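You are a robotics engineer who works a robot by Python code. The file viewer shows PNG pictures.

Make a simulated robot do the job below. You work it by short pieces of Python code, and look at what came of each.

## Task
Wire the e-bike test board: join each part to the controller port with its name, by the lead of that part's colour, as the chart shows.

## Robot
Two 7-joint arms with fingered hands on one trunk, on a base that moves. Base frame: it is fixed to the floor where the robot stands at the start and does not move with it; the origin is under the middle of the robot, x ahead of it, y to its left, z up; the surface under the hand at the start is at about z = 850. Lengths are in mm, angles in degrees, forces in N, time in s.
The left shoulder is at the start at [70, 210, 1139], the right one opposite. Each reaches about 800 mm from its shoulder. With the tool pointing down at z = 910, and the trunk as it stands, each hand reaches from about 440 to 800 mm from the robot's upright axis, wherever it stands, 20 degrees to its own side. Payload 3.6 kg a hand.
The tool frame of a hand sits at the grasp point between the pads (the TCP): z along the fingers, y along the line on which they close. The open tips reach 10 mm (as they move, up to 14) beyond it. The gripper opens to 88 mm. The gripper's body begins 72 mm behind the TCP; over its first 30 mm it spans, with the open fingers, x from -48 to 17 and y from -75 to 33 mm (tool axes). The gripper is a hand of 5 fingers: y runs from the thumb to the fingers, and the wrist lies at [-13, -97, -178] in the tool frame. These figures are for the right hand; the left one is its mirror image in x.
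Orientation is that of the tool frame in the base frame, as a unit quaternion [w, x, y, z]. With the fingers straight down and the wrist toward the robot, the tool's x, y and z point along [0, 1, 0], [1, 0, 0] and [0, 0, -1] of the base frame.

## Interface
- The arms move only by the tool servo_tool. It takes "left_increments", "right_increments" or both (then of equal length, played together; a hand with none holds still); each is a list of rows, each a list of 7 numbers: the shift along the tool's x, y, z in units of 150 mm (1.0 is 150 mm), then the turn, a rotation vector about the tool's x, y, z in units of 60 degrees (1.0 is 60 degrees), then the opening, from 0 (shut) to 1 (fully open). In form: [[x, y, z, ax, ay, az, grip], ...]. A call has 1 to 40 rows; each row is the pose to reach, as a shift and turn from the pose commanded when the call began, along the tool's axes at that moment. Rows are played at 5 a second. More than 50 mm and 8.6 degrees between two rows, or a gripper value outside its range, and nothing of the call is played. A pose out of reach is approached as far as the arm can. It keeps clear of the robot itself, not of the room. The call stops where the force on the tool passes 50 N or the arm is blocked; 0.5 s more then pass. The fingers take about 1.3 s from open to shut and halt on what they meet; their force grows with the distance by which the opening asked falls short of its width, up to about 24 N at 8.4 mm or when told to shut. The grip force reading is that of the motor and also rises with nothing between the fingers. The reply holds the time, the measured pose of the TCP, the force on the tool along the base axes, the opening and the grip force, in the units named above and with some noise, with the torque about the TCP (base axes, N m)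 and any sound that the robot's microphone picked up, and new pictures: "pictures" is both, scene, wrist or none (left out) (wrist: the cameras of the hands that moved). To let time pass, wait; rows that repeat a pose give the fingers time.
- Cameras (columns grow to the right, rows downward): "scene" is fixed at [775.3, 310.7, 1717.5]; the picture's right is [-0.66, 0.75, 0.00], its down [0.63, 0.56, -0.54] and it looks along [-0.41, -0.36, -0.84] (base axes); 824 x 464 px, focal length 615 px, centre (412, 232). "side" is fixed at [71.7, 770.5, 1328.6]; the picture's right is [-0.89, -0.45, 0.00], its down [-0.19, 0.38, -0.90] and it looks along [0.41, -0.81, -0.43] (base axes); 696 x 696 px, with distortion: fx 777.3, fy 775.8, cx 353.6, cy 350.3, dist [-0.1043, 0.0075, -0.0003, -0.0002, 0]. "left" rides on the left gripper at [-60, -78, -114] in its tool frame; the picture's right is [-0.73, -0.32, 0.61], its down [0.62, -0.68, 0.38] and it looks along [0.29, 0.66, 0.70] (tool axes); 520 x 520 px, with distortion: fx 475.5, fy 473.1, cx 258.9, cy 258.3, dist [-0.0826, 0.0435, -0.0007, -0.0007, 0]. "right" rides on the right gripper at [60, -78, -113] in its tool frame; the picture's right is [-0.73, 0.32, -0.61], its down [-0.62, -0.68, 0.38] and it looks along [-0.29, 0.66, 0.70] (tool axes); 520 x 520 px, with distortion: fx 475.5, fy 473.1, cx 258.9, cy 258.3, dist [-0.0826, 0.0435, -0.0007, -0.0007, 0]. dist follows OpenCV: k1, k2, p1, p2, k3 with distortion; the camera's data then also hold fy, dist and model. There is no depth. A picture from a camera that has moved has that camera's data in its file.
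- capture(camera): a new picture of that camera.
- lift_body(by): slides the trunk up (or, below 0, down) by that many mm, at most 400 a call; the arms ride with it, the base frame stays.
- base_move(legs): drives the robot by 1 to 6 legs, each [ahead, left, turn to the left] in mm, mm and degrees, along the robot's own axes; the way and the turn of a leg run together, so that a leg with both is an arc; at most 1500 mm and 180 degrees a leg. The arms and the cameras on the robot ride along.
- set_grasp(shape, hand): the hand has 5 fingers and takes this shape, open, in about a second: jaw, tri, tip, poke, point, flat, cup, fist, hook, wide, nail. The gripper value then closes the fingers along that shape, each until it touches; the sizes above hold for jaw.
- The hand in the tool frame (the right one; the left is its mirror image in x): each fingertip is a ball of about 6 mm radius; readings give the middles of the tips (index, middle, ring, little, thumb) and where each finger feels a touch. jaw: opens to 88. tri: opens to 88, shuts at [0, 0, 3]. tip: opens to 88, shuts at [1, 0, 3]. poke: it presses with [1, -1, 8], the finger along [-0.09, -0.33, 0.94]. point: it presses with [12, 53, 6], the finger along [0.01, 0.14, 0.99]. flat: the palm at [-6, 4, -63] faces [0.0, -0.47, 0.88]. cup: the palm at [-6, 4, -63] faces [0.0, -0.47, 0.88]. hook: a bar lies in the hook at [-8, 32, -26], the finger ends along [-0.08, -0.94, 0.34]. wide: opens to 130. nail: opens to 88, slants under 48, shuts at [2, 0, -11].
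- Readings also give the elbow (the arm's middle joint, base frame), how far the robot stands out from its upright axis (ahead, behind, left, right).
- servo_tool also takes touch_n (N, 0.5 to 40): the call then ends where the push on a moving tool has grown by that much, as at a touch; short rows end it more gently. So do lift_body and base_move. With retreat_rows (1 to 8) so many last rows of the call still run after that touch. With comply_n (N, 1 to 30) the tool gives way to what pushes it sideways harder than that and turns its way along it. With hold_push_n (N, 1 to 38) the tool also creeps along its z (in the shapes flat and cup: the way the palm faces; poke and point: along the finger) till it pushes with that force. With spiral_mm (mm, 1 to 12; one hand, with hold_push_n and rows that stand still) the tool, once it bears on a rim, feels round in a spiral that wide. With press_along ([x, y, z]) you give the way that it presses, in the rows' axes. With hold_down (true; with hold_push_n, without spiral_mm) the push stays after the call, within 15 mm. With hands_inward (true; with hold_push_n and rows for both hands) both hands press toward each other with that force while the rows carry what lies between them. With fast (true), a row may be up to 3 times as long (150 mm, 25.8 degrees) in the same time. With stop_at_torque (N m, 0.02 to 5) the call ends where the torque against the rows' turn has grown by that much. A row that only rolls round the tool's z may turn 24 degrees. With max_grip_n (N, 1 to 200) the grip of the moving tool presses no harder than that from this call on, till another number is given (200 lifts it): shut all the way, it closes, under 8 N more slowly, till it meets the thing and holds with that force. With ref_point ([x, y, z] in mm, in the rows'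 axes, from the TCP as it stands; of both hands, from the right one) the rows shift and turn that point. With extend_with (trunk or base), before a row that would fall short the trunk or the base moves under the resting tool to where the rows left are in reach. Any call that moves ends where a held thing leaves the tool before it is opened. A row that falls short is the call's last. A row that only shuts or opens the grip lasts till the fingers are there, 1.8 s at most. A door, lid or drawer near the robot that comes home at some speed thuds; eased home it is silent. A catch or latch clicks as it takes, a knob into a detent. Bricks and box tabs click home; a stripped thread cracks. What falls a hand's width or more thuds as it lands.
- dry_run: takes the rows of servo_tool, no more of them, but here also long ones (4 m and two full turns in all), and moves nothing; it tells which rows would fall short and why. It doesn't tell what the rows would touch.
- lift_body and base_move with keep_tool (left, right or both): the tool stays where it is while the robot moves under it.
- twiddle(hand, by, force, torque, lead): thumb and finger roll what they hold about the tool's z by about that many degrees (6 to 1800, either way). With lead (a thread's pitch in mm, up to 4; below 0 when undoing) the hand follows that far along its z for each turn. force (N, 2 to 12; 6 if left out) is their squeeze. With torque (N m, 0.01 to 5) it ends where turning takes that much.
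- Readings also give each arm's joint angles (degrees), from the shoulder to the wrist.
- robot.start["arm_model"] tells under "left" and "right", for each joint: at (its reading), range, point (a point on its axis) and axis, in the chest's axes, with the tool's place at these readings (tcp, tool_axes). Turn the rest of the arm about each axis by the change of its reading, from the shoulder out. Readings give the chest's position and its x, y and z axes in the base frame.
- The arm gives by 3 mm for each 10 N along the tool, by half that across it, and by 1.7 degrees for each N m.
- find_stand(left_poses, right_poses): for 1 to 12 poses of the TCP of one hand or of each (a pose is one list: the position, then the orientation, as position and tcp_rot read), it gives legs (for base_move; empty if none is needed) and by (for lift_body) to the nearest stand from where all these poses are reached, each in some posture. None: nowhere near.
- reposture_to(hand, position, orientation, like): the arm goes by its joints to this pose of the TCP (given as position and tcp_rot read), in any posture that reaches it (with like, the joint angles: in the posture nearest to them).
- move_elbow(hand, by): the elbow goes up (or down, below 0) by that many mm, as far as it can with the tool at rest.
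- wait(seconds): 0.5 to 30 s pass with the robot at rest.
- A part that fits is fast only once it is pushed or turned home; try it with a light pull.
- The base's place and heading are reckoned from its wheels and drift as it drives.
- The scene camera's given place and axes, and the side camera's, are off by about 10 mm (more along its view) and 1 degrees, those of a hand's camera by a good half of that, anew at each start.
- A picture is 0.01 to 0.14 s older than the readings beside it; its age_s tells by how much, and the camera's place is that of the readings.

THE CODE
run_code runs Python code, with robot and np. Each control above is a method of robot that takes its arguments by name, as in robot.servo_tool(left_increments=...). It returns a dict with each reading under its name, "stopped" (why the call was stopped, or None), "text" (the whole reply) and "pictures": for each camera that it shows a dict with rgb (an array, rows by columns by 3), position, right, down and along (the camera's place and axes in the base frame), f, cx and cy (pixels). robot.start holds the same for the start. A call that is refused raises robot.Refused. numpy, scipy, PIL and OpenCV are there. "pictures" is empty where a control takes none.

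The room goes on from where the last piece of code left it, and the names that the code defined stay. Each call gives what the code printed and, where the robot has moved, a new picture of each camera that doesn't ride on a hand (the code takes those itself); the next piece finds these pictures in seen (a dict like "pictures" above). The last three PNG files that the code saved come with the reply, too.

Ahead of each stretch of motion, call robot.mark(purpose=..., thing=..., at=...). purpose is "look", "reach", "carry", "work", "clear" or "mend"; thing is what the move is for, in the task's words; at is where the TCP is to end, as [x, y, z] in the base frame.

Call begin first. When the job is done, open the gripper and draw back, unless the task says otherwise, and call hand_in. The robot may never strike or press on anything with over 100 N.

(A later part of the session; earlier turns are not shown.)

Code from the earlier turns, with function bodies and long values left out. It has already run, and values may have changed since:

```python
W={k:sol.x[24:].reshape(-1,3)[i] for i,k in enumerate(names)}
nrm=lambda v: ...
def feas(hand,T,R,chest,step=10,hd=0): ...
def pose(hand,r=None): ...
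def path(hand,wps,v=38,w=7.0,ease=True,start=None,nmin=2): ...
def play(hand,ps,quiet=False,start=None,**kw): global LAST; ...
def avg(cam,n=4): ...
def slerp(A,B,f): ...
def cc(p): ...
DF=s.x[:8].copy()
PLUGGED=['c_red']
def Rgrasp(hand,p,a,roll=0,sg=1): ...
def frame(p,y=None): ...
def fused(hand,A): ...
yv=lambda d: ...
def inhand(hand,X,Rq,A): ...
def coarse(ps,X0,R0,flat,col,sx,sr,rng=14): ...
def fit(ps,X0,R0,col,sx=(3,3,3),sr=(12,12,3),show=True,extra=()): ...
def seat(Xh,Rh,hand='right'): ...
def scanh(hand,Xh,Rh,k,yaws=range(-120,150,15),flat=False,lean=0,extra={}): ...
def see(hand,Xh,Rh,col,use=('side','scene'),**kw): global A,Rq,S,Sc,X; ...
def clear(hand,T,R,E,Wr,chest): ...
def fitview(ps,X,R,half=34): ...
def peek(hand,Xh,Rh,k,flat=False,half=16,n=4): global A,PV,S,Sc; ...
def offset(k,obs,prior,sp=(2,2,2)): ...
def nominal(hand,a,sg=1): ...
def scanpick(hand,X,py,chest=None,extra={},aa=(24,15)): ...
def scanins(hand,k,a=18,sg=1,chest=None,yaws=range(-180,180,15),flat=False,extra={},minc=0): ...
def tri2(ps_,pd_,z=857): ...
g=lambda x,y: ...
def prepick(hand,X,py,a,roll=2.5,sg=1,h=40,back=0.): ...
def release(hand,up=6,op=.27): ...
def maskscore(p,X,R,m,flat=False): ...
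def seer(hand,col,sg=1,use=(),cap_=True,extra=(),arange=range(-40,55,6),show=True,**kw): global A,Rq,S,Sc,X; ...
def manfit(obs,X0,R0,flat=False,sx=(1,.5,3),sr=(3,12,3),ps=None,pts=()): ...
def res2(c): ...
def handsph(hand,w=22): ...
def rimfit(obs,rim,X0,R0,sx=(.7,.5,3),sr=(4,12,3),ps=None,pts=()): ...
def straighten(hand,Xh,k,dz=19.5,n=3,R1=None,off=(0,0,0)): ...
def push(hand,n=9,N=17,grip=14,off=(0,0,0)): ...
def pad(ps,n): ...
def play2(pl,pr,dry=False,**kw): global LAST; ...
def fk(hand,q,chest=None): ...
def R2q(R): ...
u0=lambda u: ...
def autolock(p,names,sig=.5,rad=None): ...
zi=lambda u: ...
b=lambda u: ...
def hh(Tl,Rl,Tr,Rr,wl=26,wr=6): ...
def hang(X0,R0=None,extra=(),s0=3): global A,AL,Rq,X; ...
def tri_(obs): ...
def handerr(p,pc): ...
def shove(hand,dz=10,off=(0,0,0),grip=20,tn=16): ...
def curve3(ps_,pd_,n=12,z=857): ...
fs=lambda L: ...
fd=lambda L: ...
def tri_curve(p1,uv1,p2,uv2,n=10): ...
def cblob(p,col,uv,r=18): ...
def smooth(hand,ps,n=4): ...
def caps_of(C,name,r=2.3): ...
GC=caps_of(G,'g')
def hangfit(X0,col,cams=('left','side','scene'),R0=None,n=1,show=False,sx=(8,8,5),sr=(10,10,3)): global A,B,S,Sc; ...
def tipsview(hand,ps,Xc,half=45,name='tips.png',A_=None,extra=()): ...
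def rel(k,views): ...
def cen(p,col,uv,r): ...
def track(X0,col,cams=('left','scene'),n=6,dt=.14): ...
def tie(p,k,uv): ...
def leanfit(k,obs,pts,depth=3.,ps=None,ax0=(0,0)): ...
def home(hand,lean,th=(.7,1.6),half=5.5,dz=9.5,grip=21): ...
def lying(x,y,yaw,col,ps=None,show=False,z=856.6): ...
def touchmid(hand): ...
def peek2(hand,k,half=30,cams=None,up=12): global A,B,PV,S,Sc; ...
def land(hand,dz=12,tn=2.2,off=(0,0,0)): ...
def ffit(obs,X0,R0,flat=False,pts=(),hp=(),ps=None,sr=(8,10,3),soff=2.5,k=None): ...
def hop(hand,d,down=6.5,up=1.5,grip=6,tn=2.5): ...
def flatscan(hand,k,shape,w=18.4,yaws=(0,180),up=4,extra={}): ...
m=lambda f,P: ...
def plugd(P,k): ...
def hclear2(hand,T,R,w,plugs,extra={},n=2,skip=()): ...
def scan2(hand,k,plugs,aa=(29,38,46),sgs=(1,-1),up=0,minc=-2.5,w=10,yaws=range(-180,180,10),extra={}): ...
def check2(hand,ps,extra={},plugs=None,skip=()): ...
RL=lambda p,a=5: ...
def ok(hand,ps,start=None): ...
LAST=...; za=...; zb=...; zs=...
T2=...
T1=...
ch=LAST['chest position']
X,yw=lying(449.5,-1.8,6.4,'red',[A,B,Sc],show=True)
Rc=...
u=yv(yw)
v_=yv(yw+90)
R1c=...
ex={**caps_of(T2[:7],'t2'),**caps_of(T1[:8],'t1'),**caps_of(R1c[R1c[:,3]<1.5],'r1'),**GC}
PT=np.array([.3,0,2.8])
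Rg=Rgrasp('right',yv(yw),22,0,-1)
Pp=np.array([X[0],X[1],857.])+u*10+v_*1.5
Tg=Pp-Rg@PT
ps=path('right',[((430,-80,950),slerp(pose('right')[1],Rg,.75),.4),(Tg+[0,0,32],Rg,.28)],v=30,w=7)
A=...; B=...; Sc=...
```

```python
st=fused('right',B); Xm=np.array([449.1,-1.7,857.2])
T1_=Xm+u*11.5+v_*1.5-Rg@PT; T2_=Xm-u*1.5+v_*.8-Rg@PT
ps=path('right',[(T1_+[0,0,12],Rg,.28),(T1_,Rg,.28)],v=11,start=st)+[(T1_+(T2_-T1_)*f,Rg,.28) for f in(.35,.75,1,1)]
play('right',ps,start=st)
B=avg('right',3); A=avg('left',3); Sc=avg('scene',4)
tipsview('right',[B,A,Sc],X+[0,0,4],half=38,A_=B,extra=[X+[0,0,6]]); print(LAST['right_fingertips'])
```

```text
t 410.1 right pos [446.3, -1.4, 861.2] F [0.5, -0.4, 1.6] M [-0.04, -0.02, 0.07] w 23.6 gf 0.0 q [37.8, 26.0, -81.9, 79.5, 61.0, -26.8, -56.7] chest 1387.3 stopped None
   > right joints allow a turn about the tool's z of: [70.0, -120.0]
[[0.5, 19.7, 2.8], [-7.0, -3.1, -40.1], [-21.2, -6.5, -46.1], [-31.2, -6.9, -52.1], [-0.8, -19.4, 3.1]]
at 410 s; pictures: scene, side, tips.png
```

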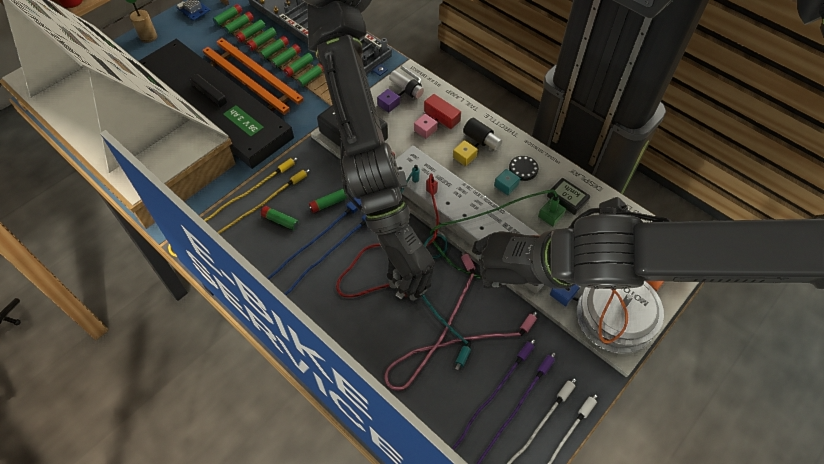

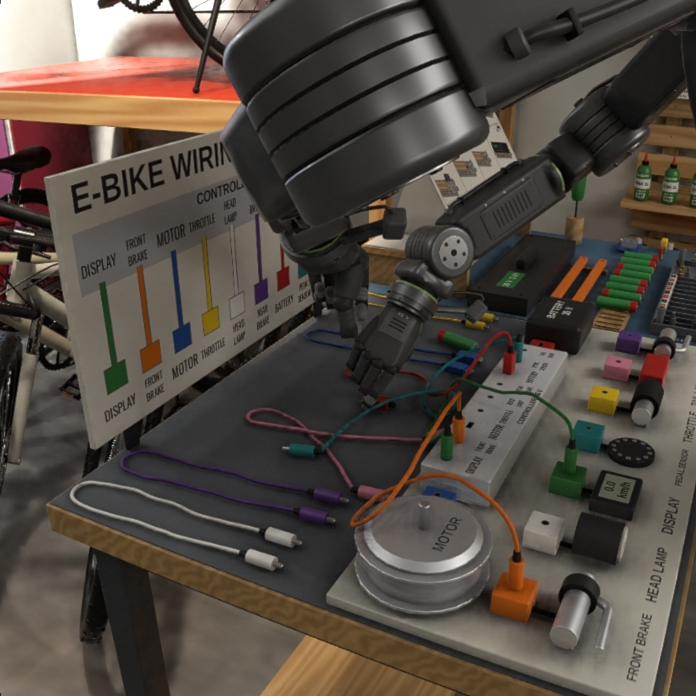

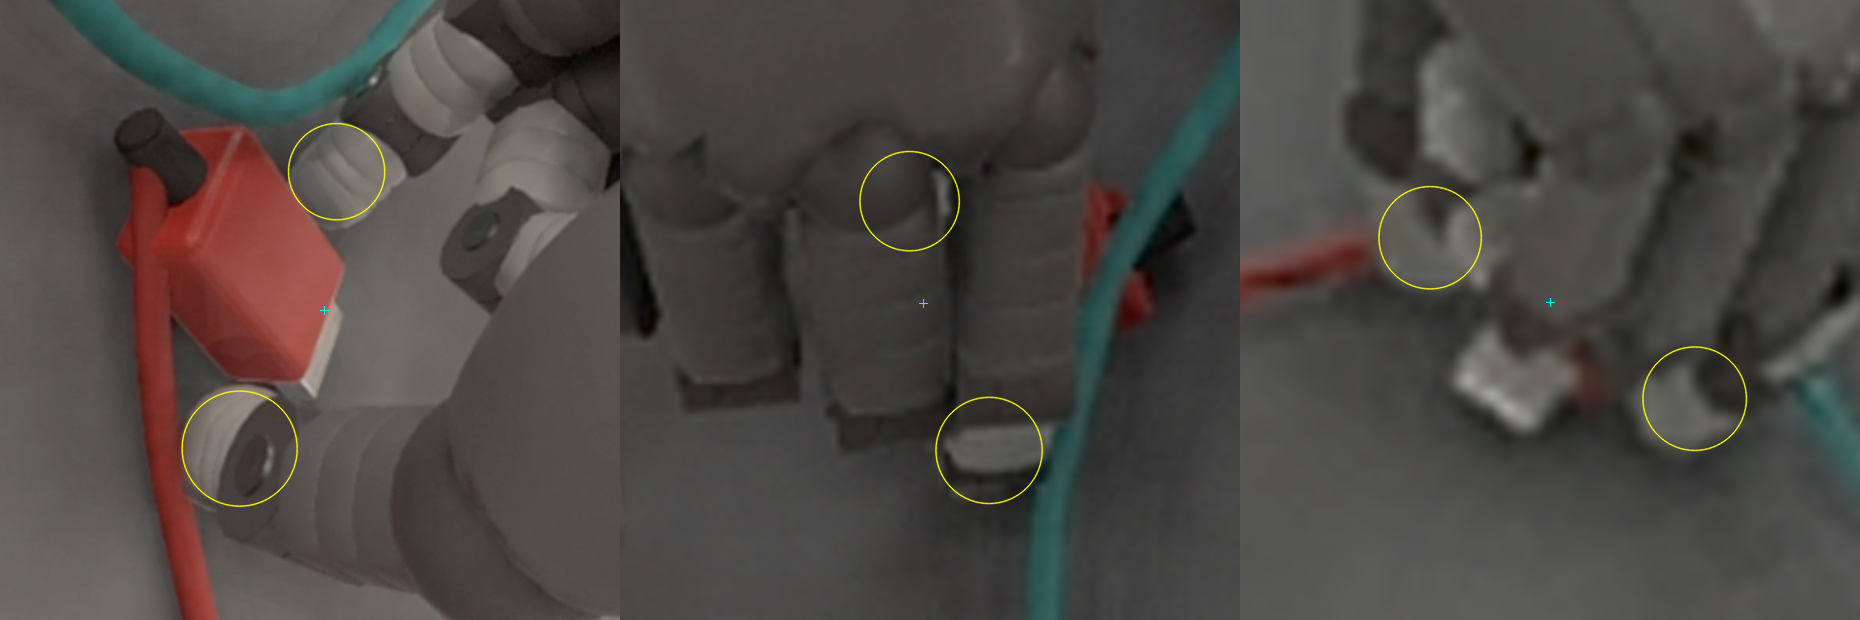

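```python
mp=tipsview('right',[B,A,Sc],X+[0,0,4],half=38,A_=B,extra=[X+[0,0,6]]); f=mp[0]
obs=[(B,'b',[f(*p) for p in[(200,129),(235,127),(252,135),(275,170),(300,205),(343,268),(335,295),(318,345),(300,380),(265,381),(230,378),(200,347),(175,318),(120,250),(118,238)]]),(B,'p',[f(*p) for p in[(341,315),(330,355),(314,398),(300,392)]]),(Sc,'p',[mp[2](*p) for p in[(1455,380),(1490,410),(1525,432),(1550,405),(1475,350)]])]
R0=frame(nrm(yv(6)+[0,0,-.2]),yv(96))
Xf,Rf,off=ffit(obs,np.array([443,-2,859.]),R0,True,ps=[B,A,Sc],sr=(12,15,12),soff=.7)
print(Xf,Rf.round(2)); T,R=fused('right',B); tp=T+np.array(LAST['right_fingertips'])[[0,4]]@R.T; print('tips',tp,'in plug frame',(tp-Xf)@Rf)
```

```text
ffit [ -4.1  -0.8  -3.7  -2.7 -11.3  -0.8  -0.1  -0.4   0.2] res [ 0.2 -0.4  0.5 -0.8 -1.3  0.3  0.7  0.3 -0.4 -0.2  0.5  0.5 -0.3 -1.7  0.9  0.2 -1.4  0.5 -3.9 -0.  -0.2 -0.  -2.  -0.5] axis [1.  0.1 0. ]
[438.9  -2.8 855.3] [[ 0.  -0.1  1. ]
 [-0.   1.   0.1]
 [-1.  -0.   0. ]]
tips [[444.7  18.4 857.8]
 [450.7 -20.2 858.2]] in plug frame [[ -2.6  20.1   8.9]
 [ -2.7 -19.1   9. ]]
at 410 s; pictures: tips.png, fit.png
```

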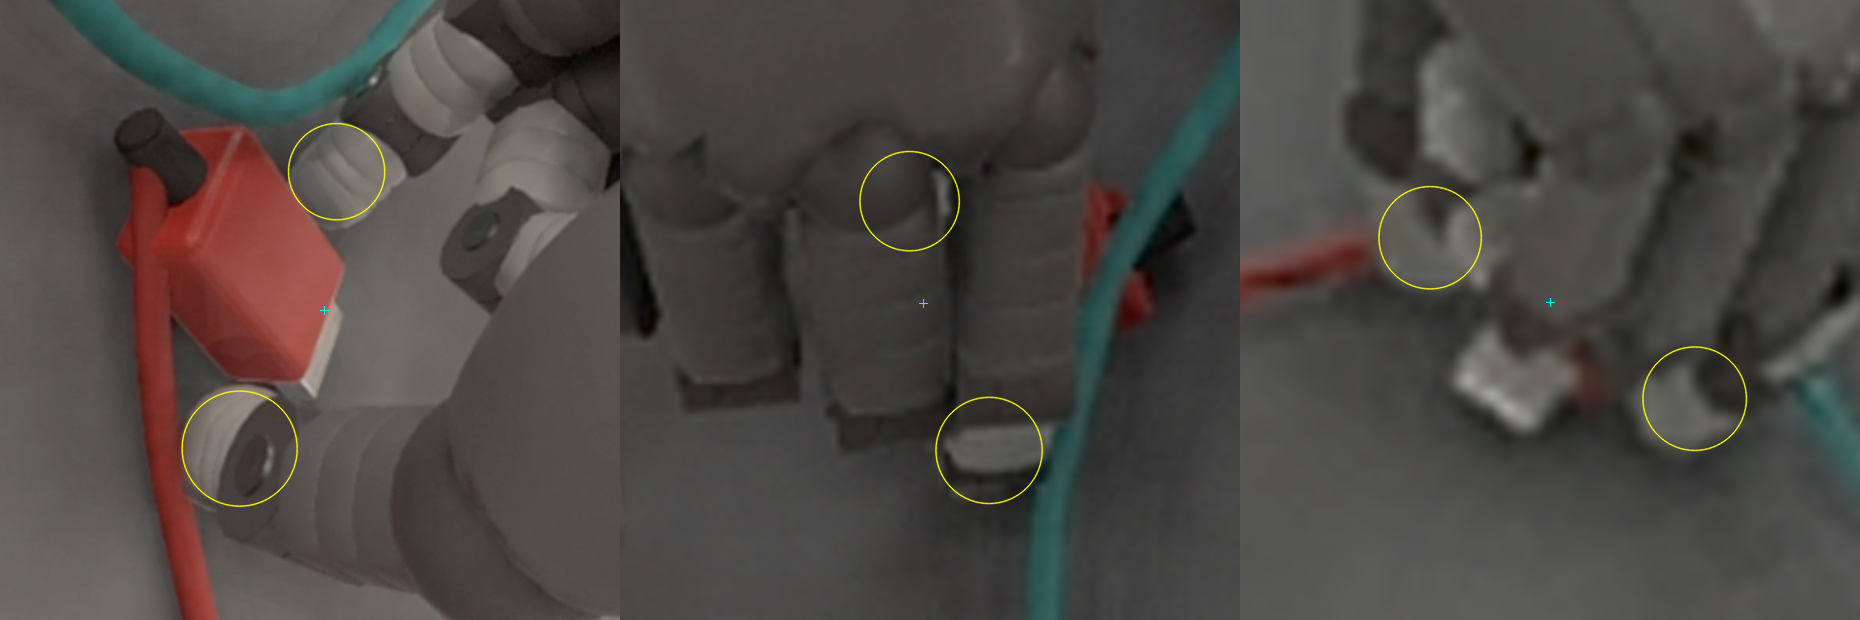

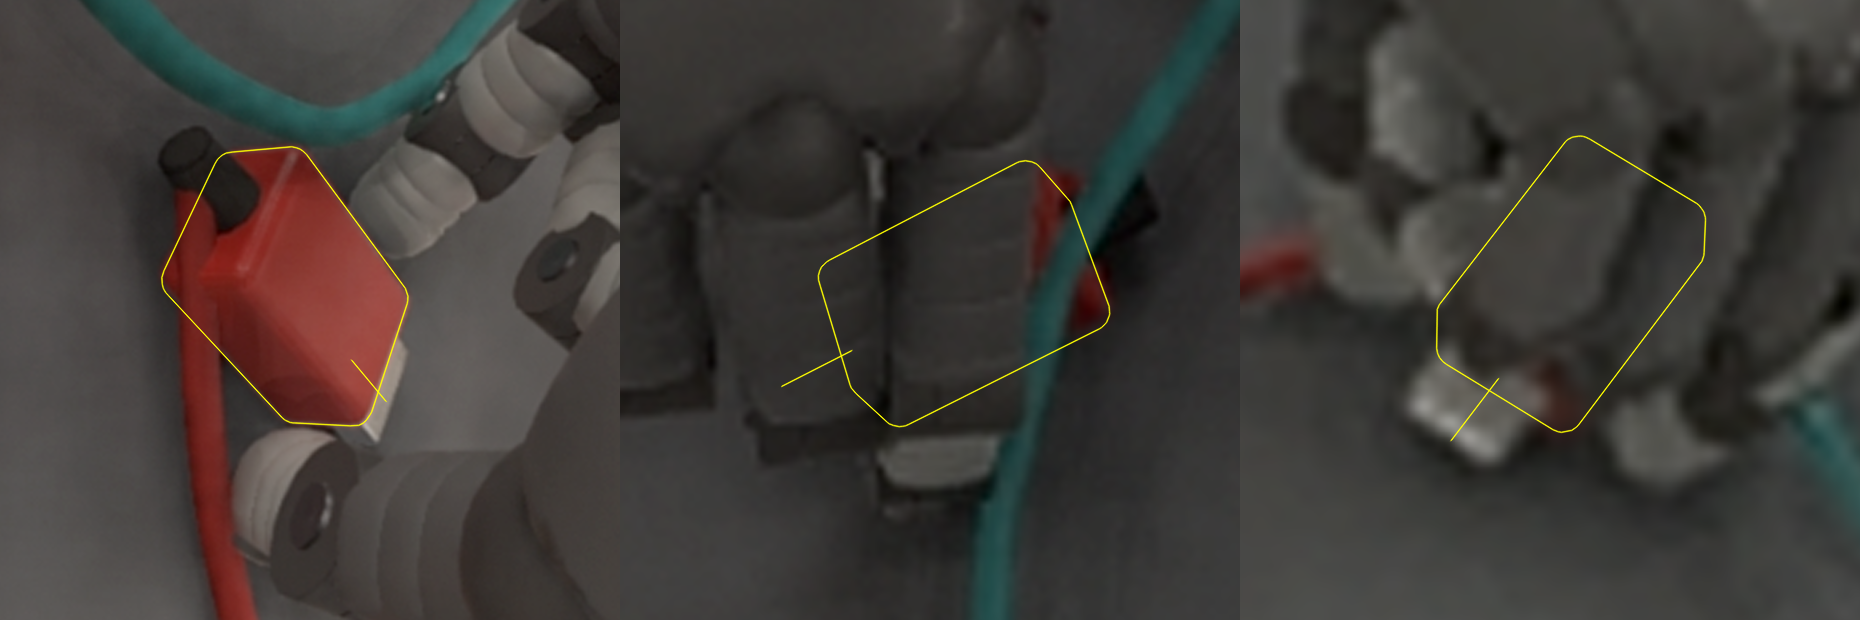

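```python
robot.mark(purpose='work',thing='red lead (turn the plug away from its cord)',at=[456,5,859])
T,R=fused('right',B); st=(T,R); Tc=T+v_*.3+[0,0,-.6]
play('right',[(Tc,R,0)]*2,start=st,max_grip_n=4)
print(LAST['right_fingertips'],touchmid('right'))
B=avg('right',3); tipsview('right',[B],Xf+[0,0,4],half=38,A_=B)
```

```text
t 411.4 right pos [447.1, -1.8, 860.7] F [-0.1, 0.8, 0.7] M [0.03, 0.0, 0.02] w 10.3 gf 2.4 q [37.8, 26.0, -81.9, 79.6, 61.2, -26.8, -56.7] chest 1387.3 stopped None
   > right_touch: [[1.6, 11.1, 4.9], -, -, -, [1.0, -7.8, 2.8]]
   > right joints allow a turn about the tool's z of: [70.0, -120.0]
[[0.2, 13.7, 4.7], [-6.3, -3.4, -44.2], [-21.1, -5.7, -50.3], [-30.8, -5.3, -55.2], [-0.2, -12.9, 3.2]] [[ 1.6 11.1  4.9]
 [ 1.  -7.8  2.8]]
at 411 s; pictures: scene, side, tips.png
```

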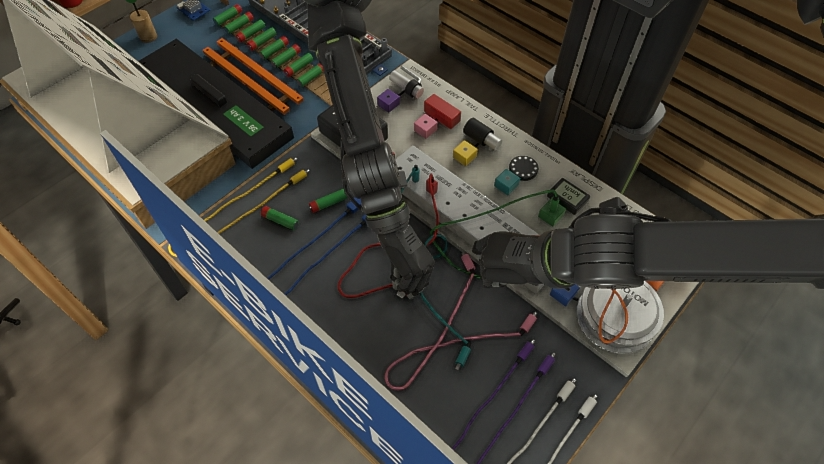

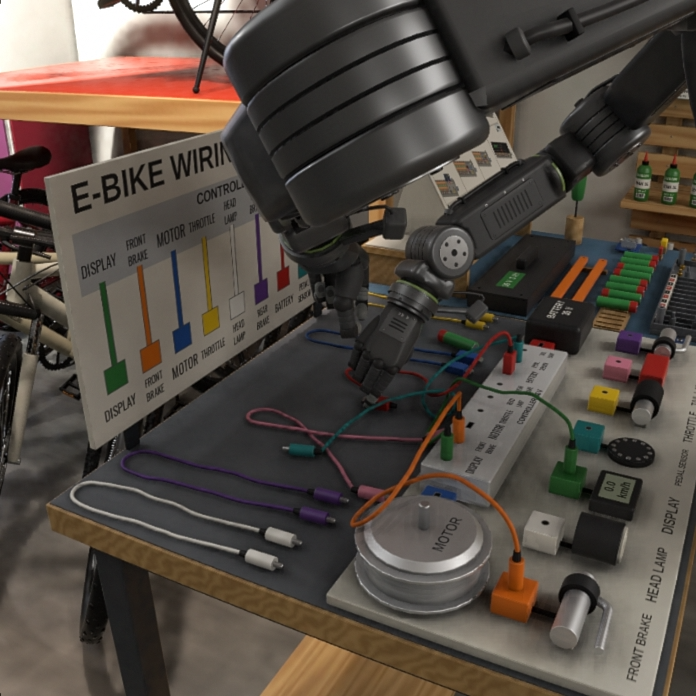

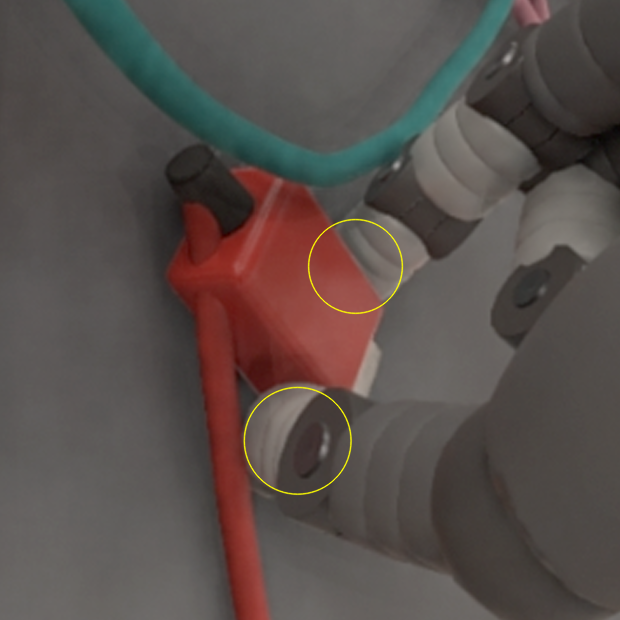

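```python
PT2=np.array([.3,.5,3.8]); T,R=pose('right'); P0=T+R@PT2; print(P0)
def hp(P,py,a): 
    R=Rgrasp('right',yv(py),a,0,-1); return (np.array(P,float)-R@PT2,R,0)
P1=np.array([436+32*np.cos(np.radians(42)),-19+32*np.sin(np.radians(42)),857.3])
ps=[hp(P0+(P1-P0)*f,6.3+(42-6.3)*f,22+27*f**1.5) for f in(.08,.22,.38,.54,.7,.84,.95,1)]
check2('right',ps,ex,skip=('mat','t23','t24','t22'))
if ok('right',ps):
    play('right',ps)
    print(LAST['right_fingertips'],touchmid('right'))
    B=avg('right',3); A=avg('left',3); Sc=avg('scene',4); mp=tipsview('right',[B,A,Sc],P1,half=38,A_=B)
```

```text
[448.2  -1.2 857.1]
right 8 margin [48, 48, 48, 48, 48, 40, 29, 24]
  clear [((7.0, 't21', 10), 7), ((8.3, 't21', 10), 6), ((11.7, 't21', 10), 5), ((16.7, 't21', 10), 4)]
every row is in reach
t 413.5 right pos [456.5, -0.6, 860.8] F [-1.1, 0.6, 1.4] M [-0.06, 0.01, 0.01] w 10.5 gf 2.8 q [28.8, 23.0, -65.0, 64.2, 112.9, -40.2, -158.1] chest 1387.3 stopped None
   > right_touch: [[-0.4, 9.5, 3.9], -, -, -, [0.0, -8.5, 2.9]]
   > right joints allow a turn about the tool's z of: [130.0, -210.0]
[[0.2, 13.7, 4.7], [-6.3, -3.4, -44.2], [-20.2, -4.9, -50.9], [-30.8, -5.3, -55.2], [-0.2, -12.9, 3.2]] [[-0.4  9.5  3.9]
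 [ 0.  -8.5  2.9]]
at 414 s; pictures: scene, side, tips.png
```

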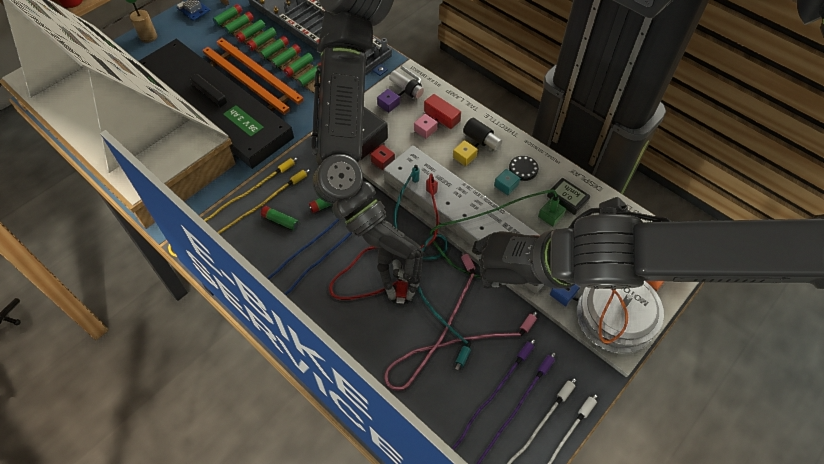

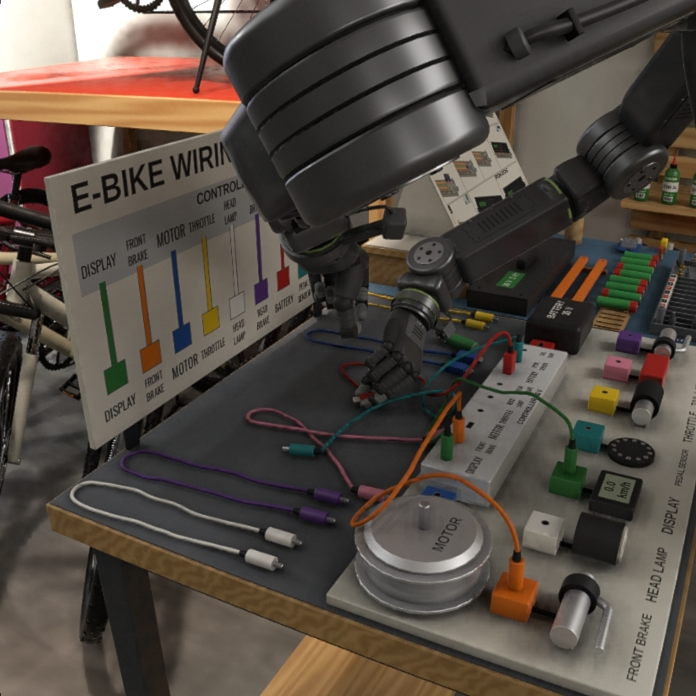

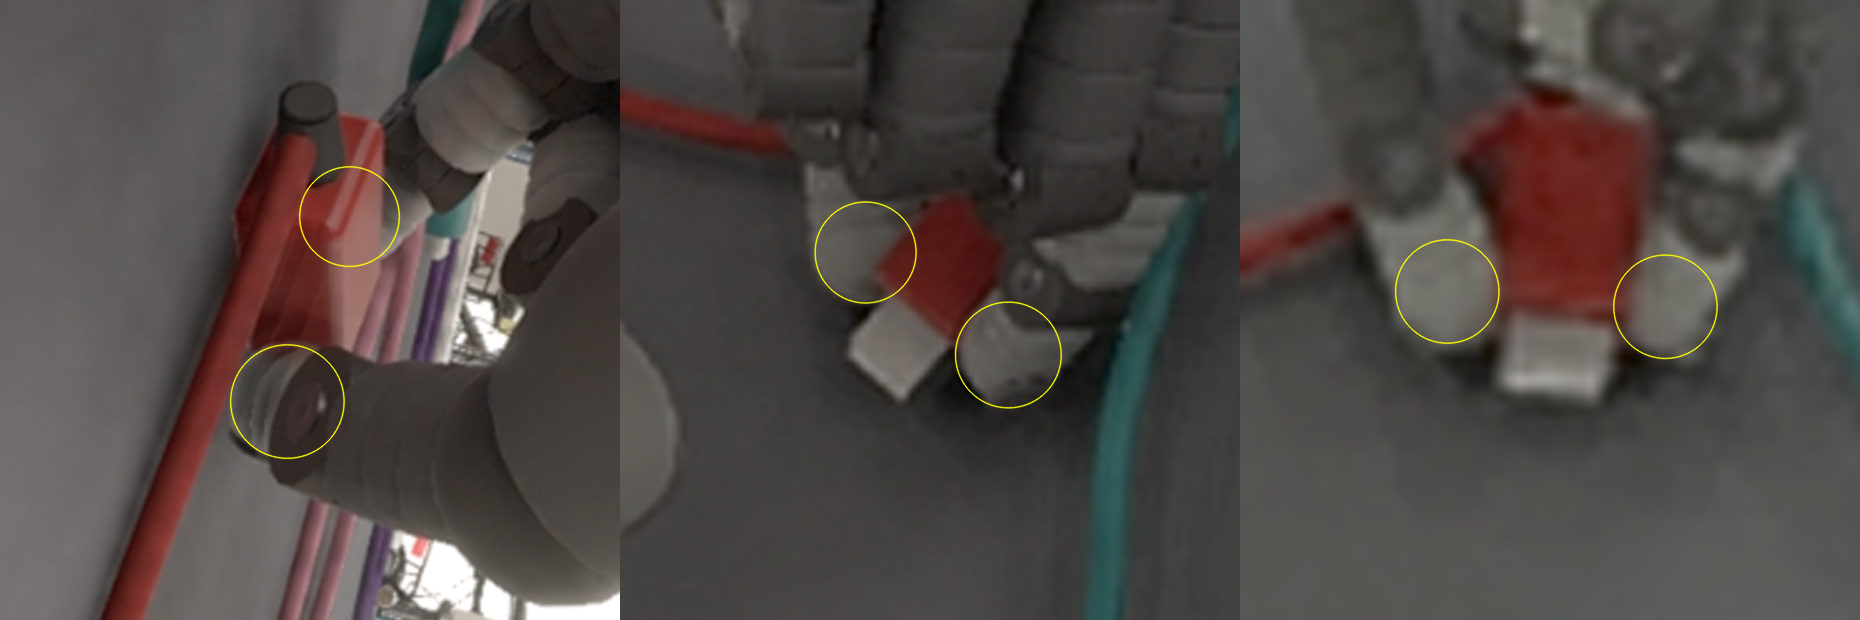

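```python
robot.mark(purpose='reach',thing='red lead (free plug)',at=[448,-8,860])
T,R=pose('right'); T2_=T-yv(42)*11+[0,0,-.5]
play('right',[(T+[0,0,.6],R,.22),(T-yv(42)*5+[0,0,.6],R,.22),(T2_+[0,0,.4],R,.22),(T2_,R,.22),(T2_,R,0),(T2_,R,0)],max_grip_n=7)
print(LAST['right_fingertips'],touchmid('right'))
B=avg('right',3); A=avg('left',3); Sc=avg('scene',4)
X,yw=lying(452,-4,42,'red',[B,A,Sc],show=True); print(X,yw)
```

```text
t 416.4 right pos [449.5, -7.8, 859.6] F [-0.4, 0.2, 0.2] M [0.02, -0.04, -0.02] w 9.9 gf 6.6 q [27.6, 24.6, -64.7, 66.2, 112.6, -39.9, -158.1] chest 1387.3 stopped None
   > left_mean force: [0.18, 0.12, 0.48]
   > right_mean force: [-0.31, 0.08, 0.44]
   > right_touch: [[0.9, 8.9, 2.1], -, -, -, [-1.2, -10.7, 3.9]]
   > right joints allow a turn about the tool's z of: [130.0, -200.0]
[[-0.4, 12.2, 3.3], [-7.2, -2.7, -46.0], [-20.3, -5.4, -51.5], [-29.7, -6.9, -56.7], [-0.4, -14.2, 2.9]] [[  0.9   8.9   2.1]
 [ -1.2 -10.7   3.9]]
autofit [ 0.2 -0.  -4.3 13.   0.5 -1.1] n [24, 14, 21] medres 0.45 X [448.8  -6.9 856.4] axis [ 0.9  0.5 -0. ] tip [469.    4.3 856.3]
[448.8  -6.9 856.4] 28.956414723395675
at 416 s; pictures: scene, side, fit.png
```

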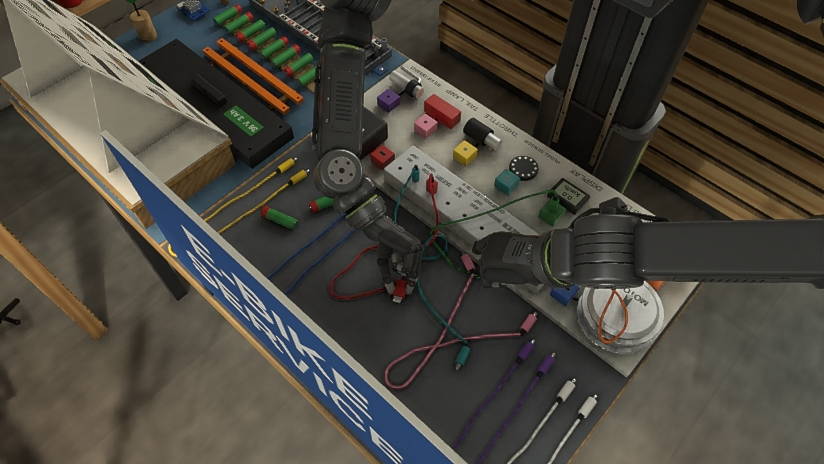

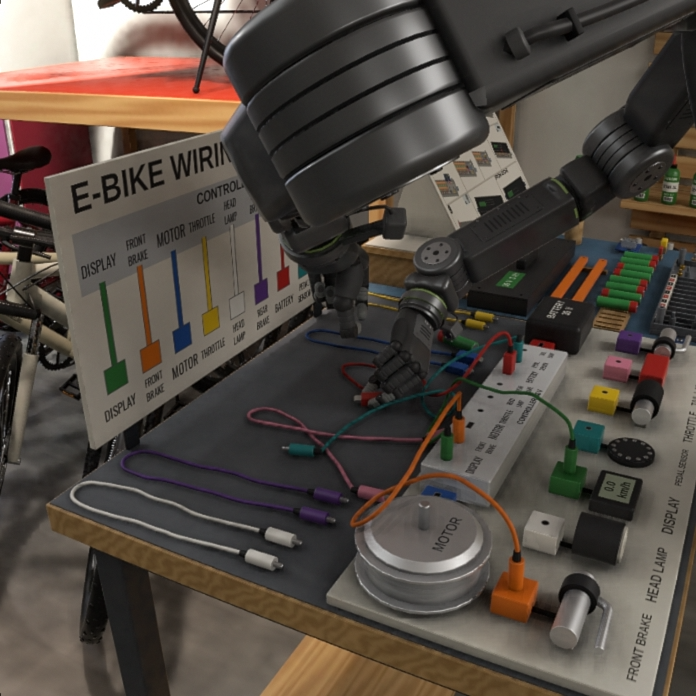

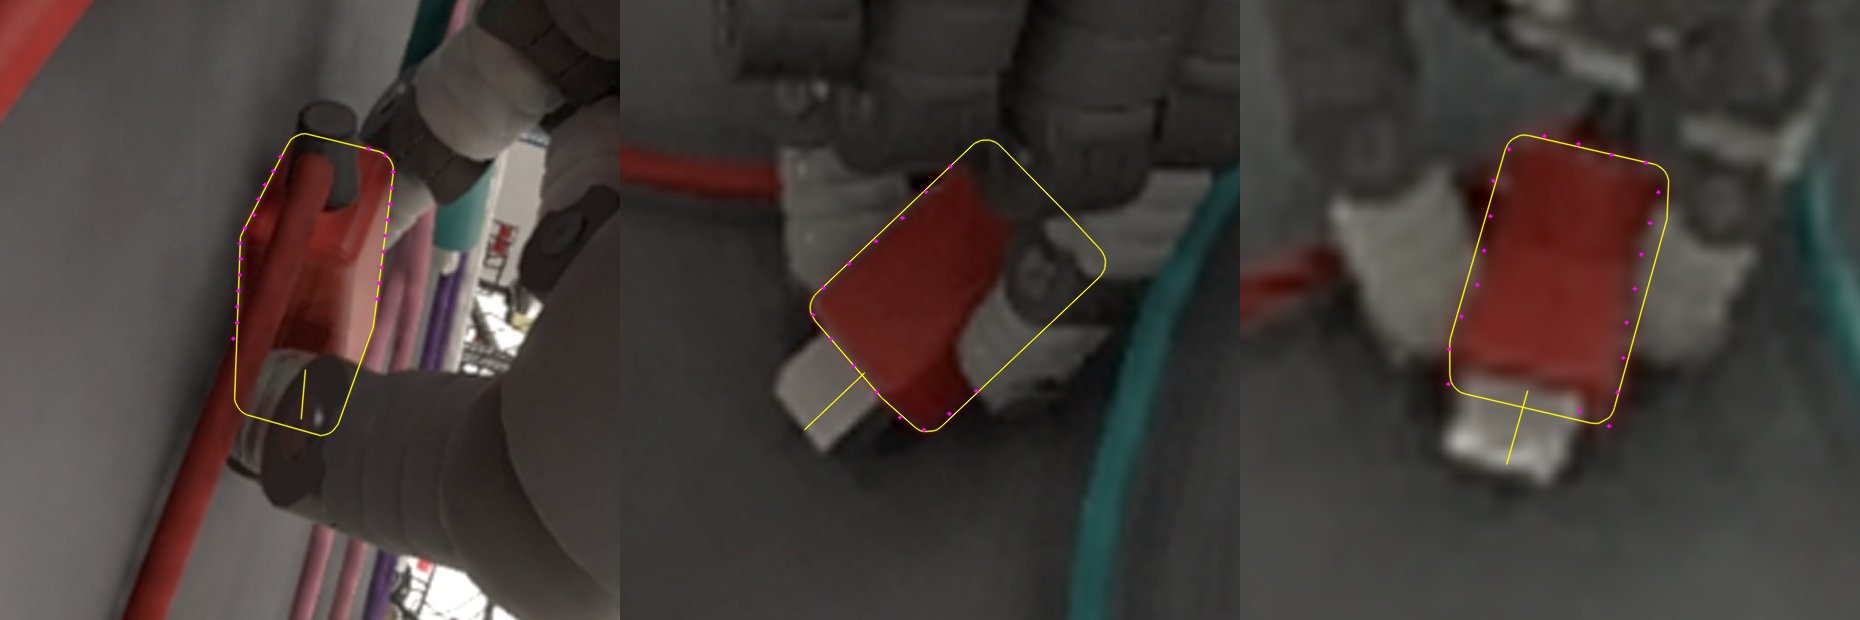

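```python
st=fused('right',B); Pq=np.array([X[0],X[1],856.9])+yv(yw)*1.5
Tq,Rq,_=hp(Pq,yw,48); Tq=Pq-Rq@np.array([-.3,-.5,3.])
print(hclear2('right',Tq,Rq,22,PLUGGED,ex,5,('mat','t23','t24','t22')),feas('right',Tq,Rq,ch,15)[0])
T,R=st
ps=[(T+[0,0,.3],R,.2),((T+Tq)/2+[0,0,.3],slerp(R,Rq,.5),.2),(Tq,Rq,.2),(Tq,Rq,0),(Tq,Rq,0)]
if ok('right',ps,st):
    play('right',ps,start=st,max_grip_n=8)
    print(LAST['right_fingertips'],touchmid('right'))
    B=avg('right',3); A=avg('left',3); Sc=avg('scene',4)
    X,yw=lying(X[0],X[1],yw,'red',[B,A,Sc],show=True); print(X,yw)
```

```text
[(3.0, 't21', 10), (10.1, 't20', 11), (15.0, 'r16', 11), (20.5, 't16', 10), (21.4, 't13', 68)] 25.88072389109948
every row is in reach
t 418.9 right pos [447.8, -6.3, 859.4] F [0.0, 0.1, 2.8] M [0.04, 0.0, 0.0] w 15.9 gf 7.2 q [26.4, 27.8, -70.0, 74.5, 107.6, -22.9, -143.5] chest 1387.4 stopped None
   > left_mean force: [-0.52, -0.08, 0.12]
   > right_mean force: [-0.05, 0.43, 2.01]
   > right_touch: [[0.9, 10.9, 5.0], -, -, -, [-1.0, -8.4, 3.2]]
   > right joints allow a turn about the tool's z of: [100.0, -170.0]
[[0.3, 12.1, 3.7], [-7.1, -2.8, -49.4], [-21.0, -3.8, -54.9], [-31.3, -4.0, -58.1], [-0.5, -14.1, 2.0]] [[ 0.9 10.9  5. ]
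 [-1.  -8.4  3.2]]
autofit [-0.9  2.2 -3.6  7.6  0.1 -0.1] n [24, 10, 22] medres 0.61 X [444.6  -6.7 857.5] axis [ 0.9  0.4 -0. ] tip [466.1   1.8 857.4]
[444.6  -6.7 857.5] 21.392618229345683
at 419 s; pictures: scene, side, fit.png
```

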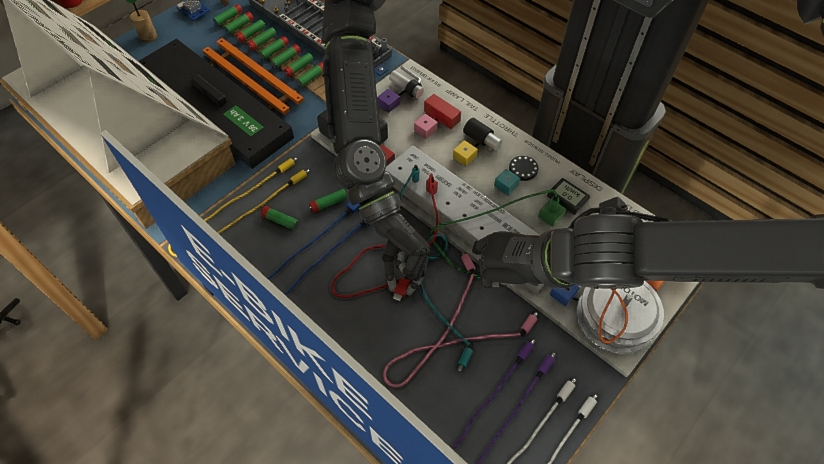

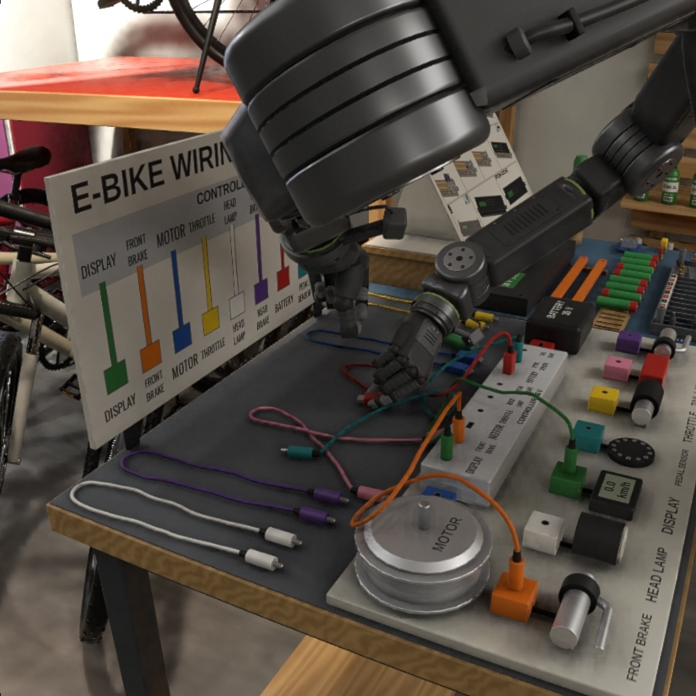

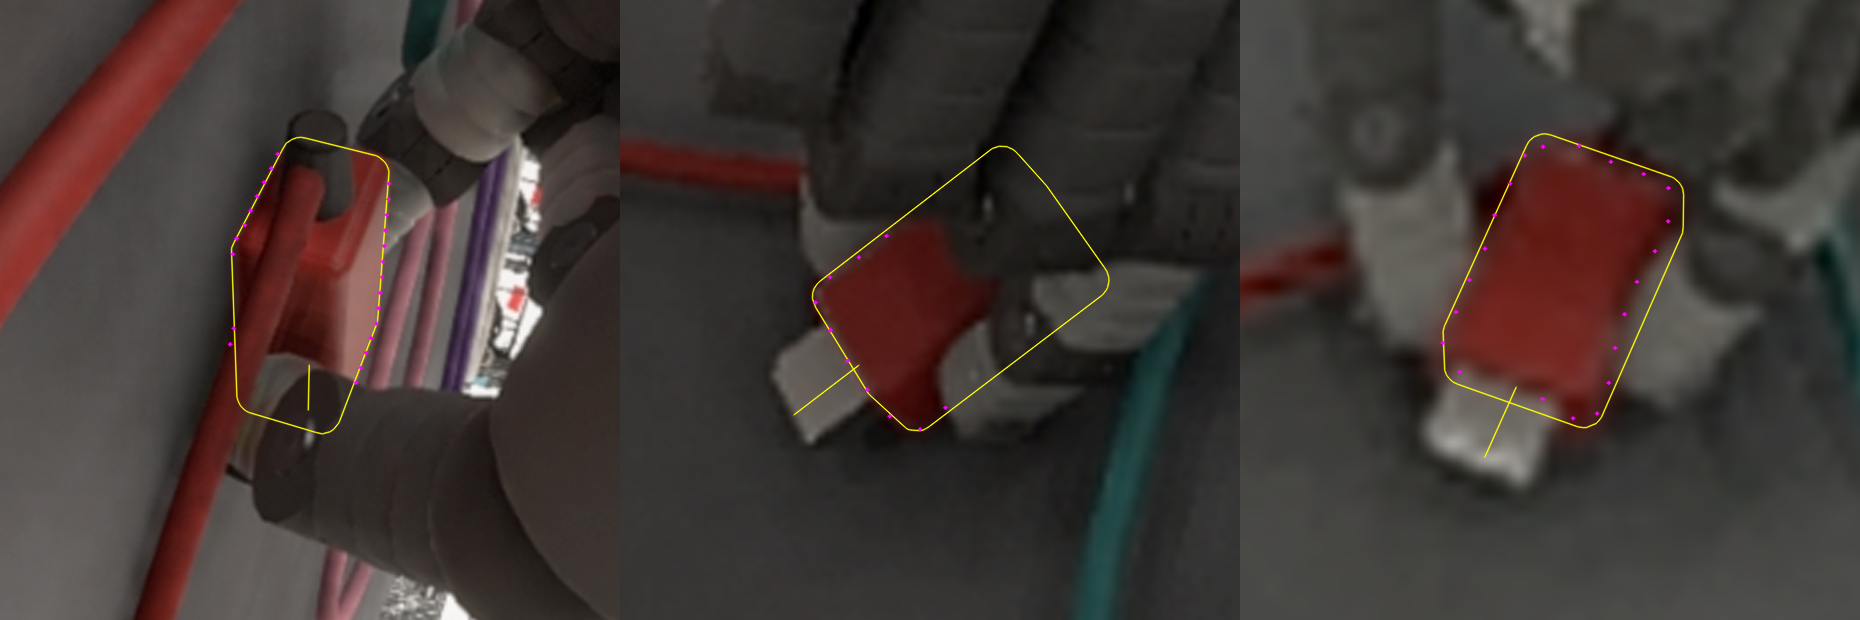

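```python
Rq=frame(yv(yw),yv(yw+90)); Xh,Rh=inhand('right',np.array([X[0],X[1],856.8]),Rq,dict(T=fused('right',B)[0],R=pose('right')[1])); print(Xh,Rh.round(2)); seat(Xh,Rh)
def placeflat(Xh,Rh,hole,dz,ysign=1):
    Bw=frame(np.array([0,0,-1.]),np.array([0,ysign*1.,0])); R=Bw@Rh.T
    return np.array(hole)+[0,0,dz]-R@(Xh+Rh[:,2]*DF[6]),R
Ti,Ri=placeflat(Xh,Rh,W['p_red'],10); print(Ti,Ri.round(2))
print(hclear2('right',Ti-[0,0,19],Ri,16,PLUGGED,ex,5,('p_red',)),feas('right',Ti-[0,0,19],Ri,ch,15)[0])
T,R=pose('right')
ps=smooth('right',path('right',[(T+[6,-6,45],R,0),((410,-85,985),slerp(R,Ri,.35),0),((320,-195,1035),slerp(R,Ri,.8),0),(Ti+[0,0,70],Ri,0),(Ti+[0,0,6],Ri,0)],v=22,w=6),3)
check2('right',ps,{k:v for k,v in ex.items() if k[:2]!='t2'},skip=('mat',)); ok('right',ps)
```

```text
[3.6 0.7 0.1] [[ 0.7 -0.1 -0.7]
 [ 0.   1.  -0.1]
 [ 0.7  0.1  0.7]]
a 47.4 tips along pin [3.3 6.1] plug axis beyond tips [-1.8  3.8]
[ 286.8 -204.7  915.8] [[-0.7 -0.  -0.7]
 [-0.1  1.   0.1]
 [ 0.7  0.1 -0.7]]
[(-1.8, 'batt', 15), (7.0, 'ctl', 39), (25.9, 'board', 12), (35.9, 'mat', 12), (43.9, 'cell2', 54)] 15.144801728581697
right 24 margin [30, 41, 54, 54, 52, 49, 46, 43, 42, 41, 36, 34, 35, 31, 26, 21, 18, 19, 19, 18, 17, 16, 16, 16]
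  clear [((12.3, 'batt', 12), 23), ((13.9, 'batt', 12), 22), ((18.1, 'r16', 11), 0), ((19.8, 'batt', 12), 21)]
every row is in reach
at 419 s; pictures: scene, side
```

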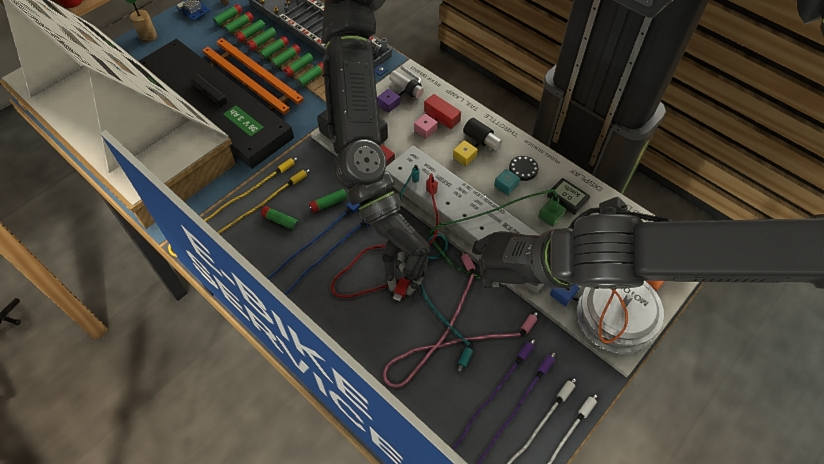

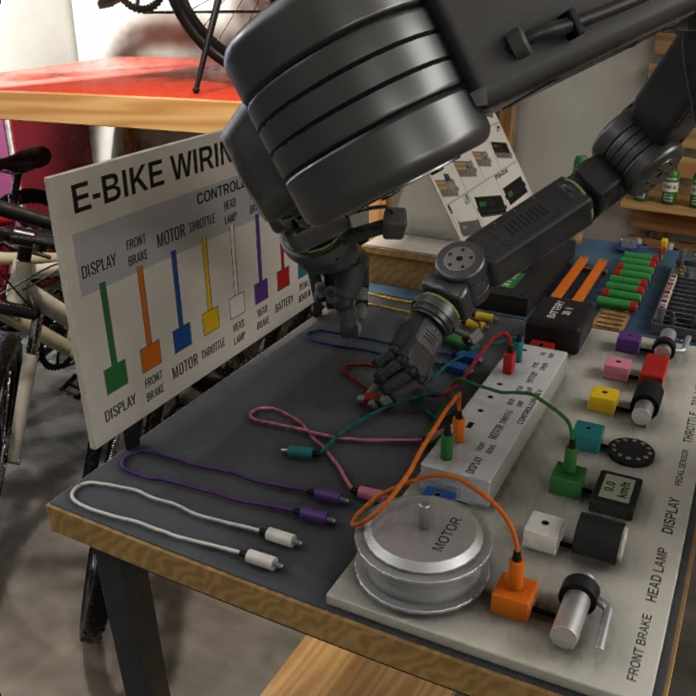

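```python
ps=smooth('right',path('right',[(T+[8,-10,50],R,0),((440,-120,985),slerp(R,Ri,.03),0),((385,-215,1025),slerp(R,Ri,.15),0),((300,-212,1040),slerp(R,Ri,.9),0),(Ti+[0,0,60],Ri,0),(Ti+[0,0,6],Ri,0)],v=26,w=7),3)
check2('right',ps,{k:v for k,v in ex.items() if k[:2]!='t2'},skip=('mat',))
if ok('right',ps):
    robot.mark(purpose='carry',thing='red lead to the BATTERY socket',at=[float(x) for x in Ti-[0,0,19]])
    play('right',ps,max_grip_n=10); print(LAST['right_fingertips'])
    mp=peek2('right','p_red',half=34,cams=('right','left','scene'),up=20)
```

```text
right 30 margin [31, 43, 54, 54, 52, 48, 45, 42, 39, 37, 34, 33, 31, 31, 31, 31, 32, 33, 29, 25, 22, 18, 16, 17, 19, 18, 17, 16, 16, 16]
  clear [((12.3, 'batt', 12), 29), ((14.1, 'batt', 12), 28), ((18.4, 'r16', 11), 0), ((21.3, 'batt', 12), 27)]
every row is in reach
t 425.5 right pos [288.1, -206.7, 920.7] F [0.2, 0.3, -0.6] M [-0.01, -0.01, -0.01] w 16.4 gf 4.7 q [41.5, 49.3, -85.9, 76.3, 126.8, -74.1, -75.3] chest 1387.8 stopped None
   > right_touch: [[-0.1, 9.2, 2.9], -, -, -, [0.1, -8.8, 1.5]]
   > right joints allow a turn about the tool's z of: [190.0, -10.0]
[[0.3, 12.1, 3.7], [-6.9, -1.7, -48.4], [-21.3, -3.9, -54.3], [-30.8, -5.3, -58.5], [-1.4, -14.2, 1.6]]
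right c_pink [529.  39.] right p_red [308. 423.] left p_red [986. 494.] scene p_red [1556.  432.]
at 426 s; pictures: scene, side, peek.png
```

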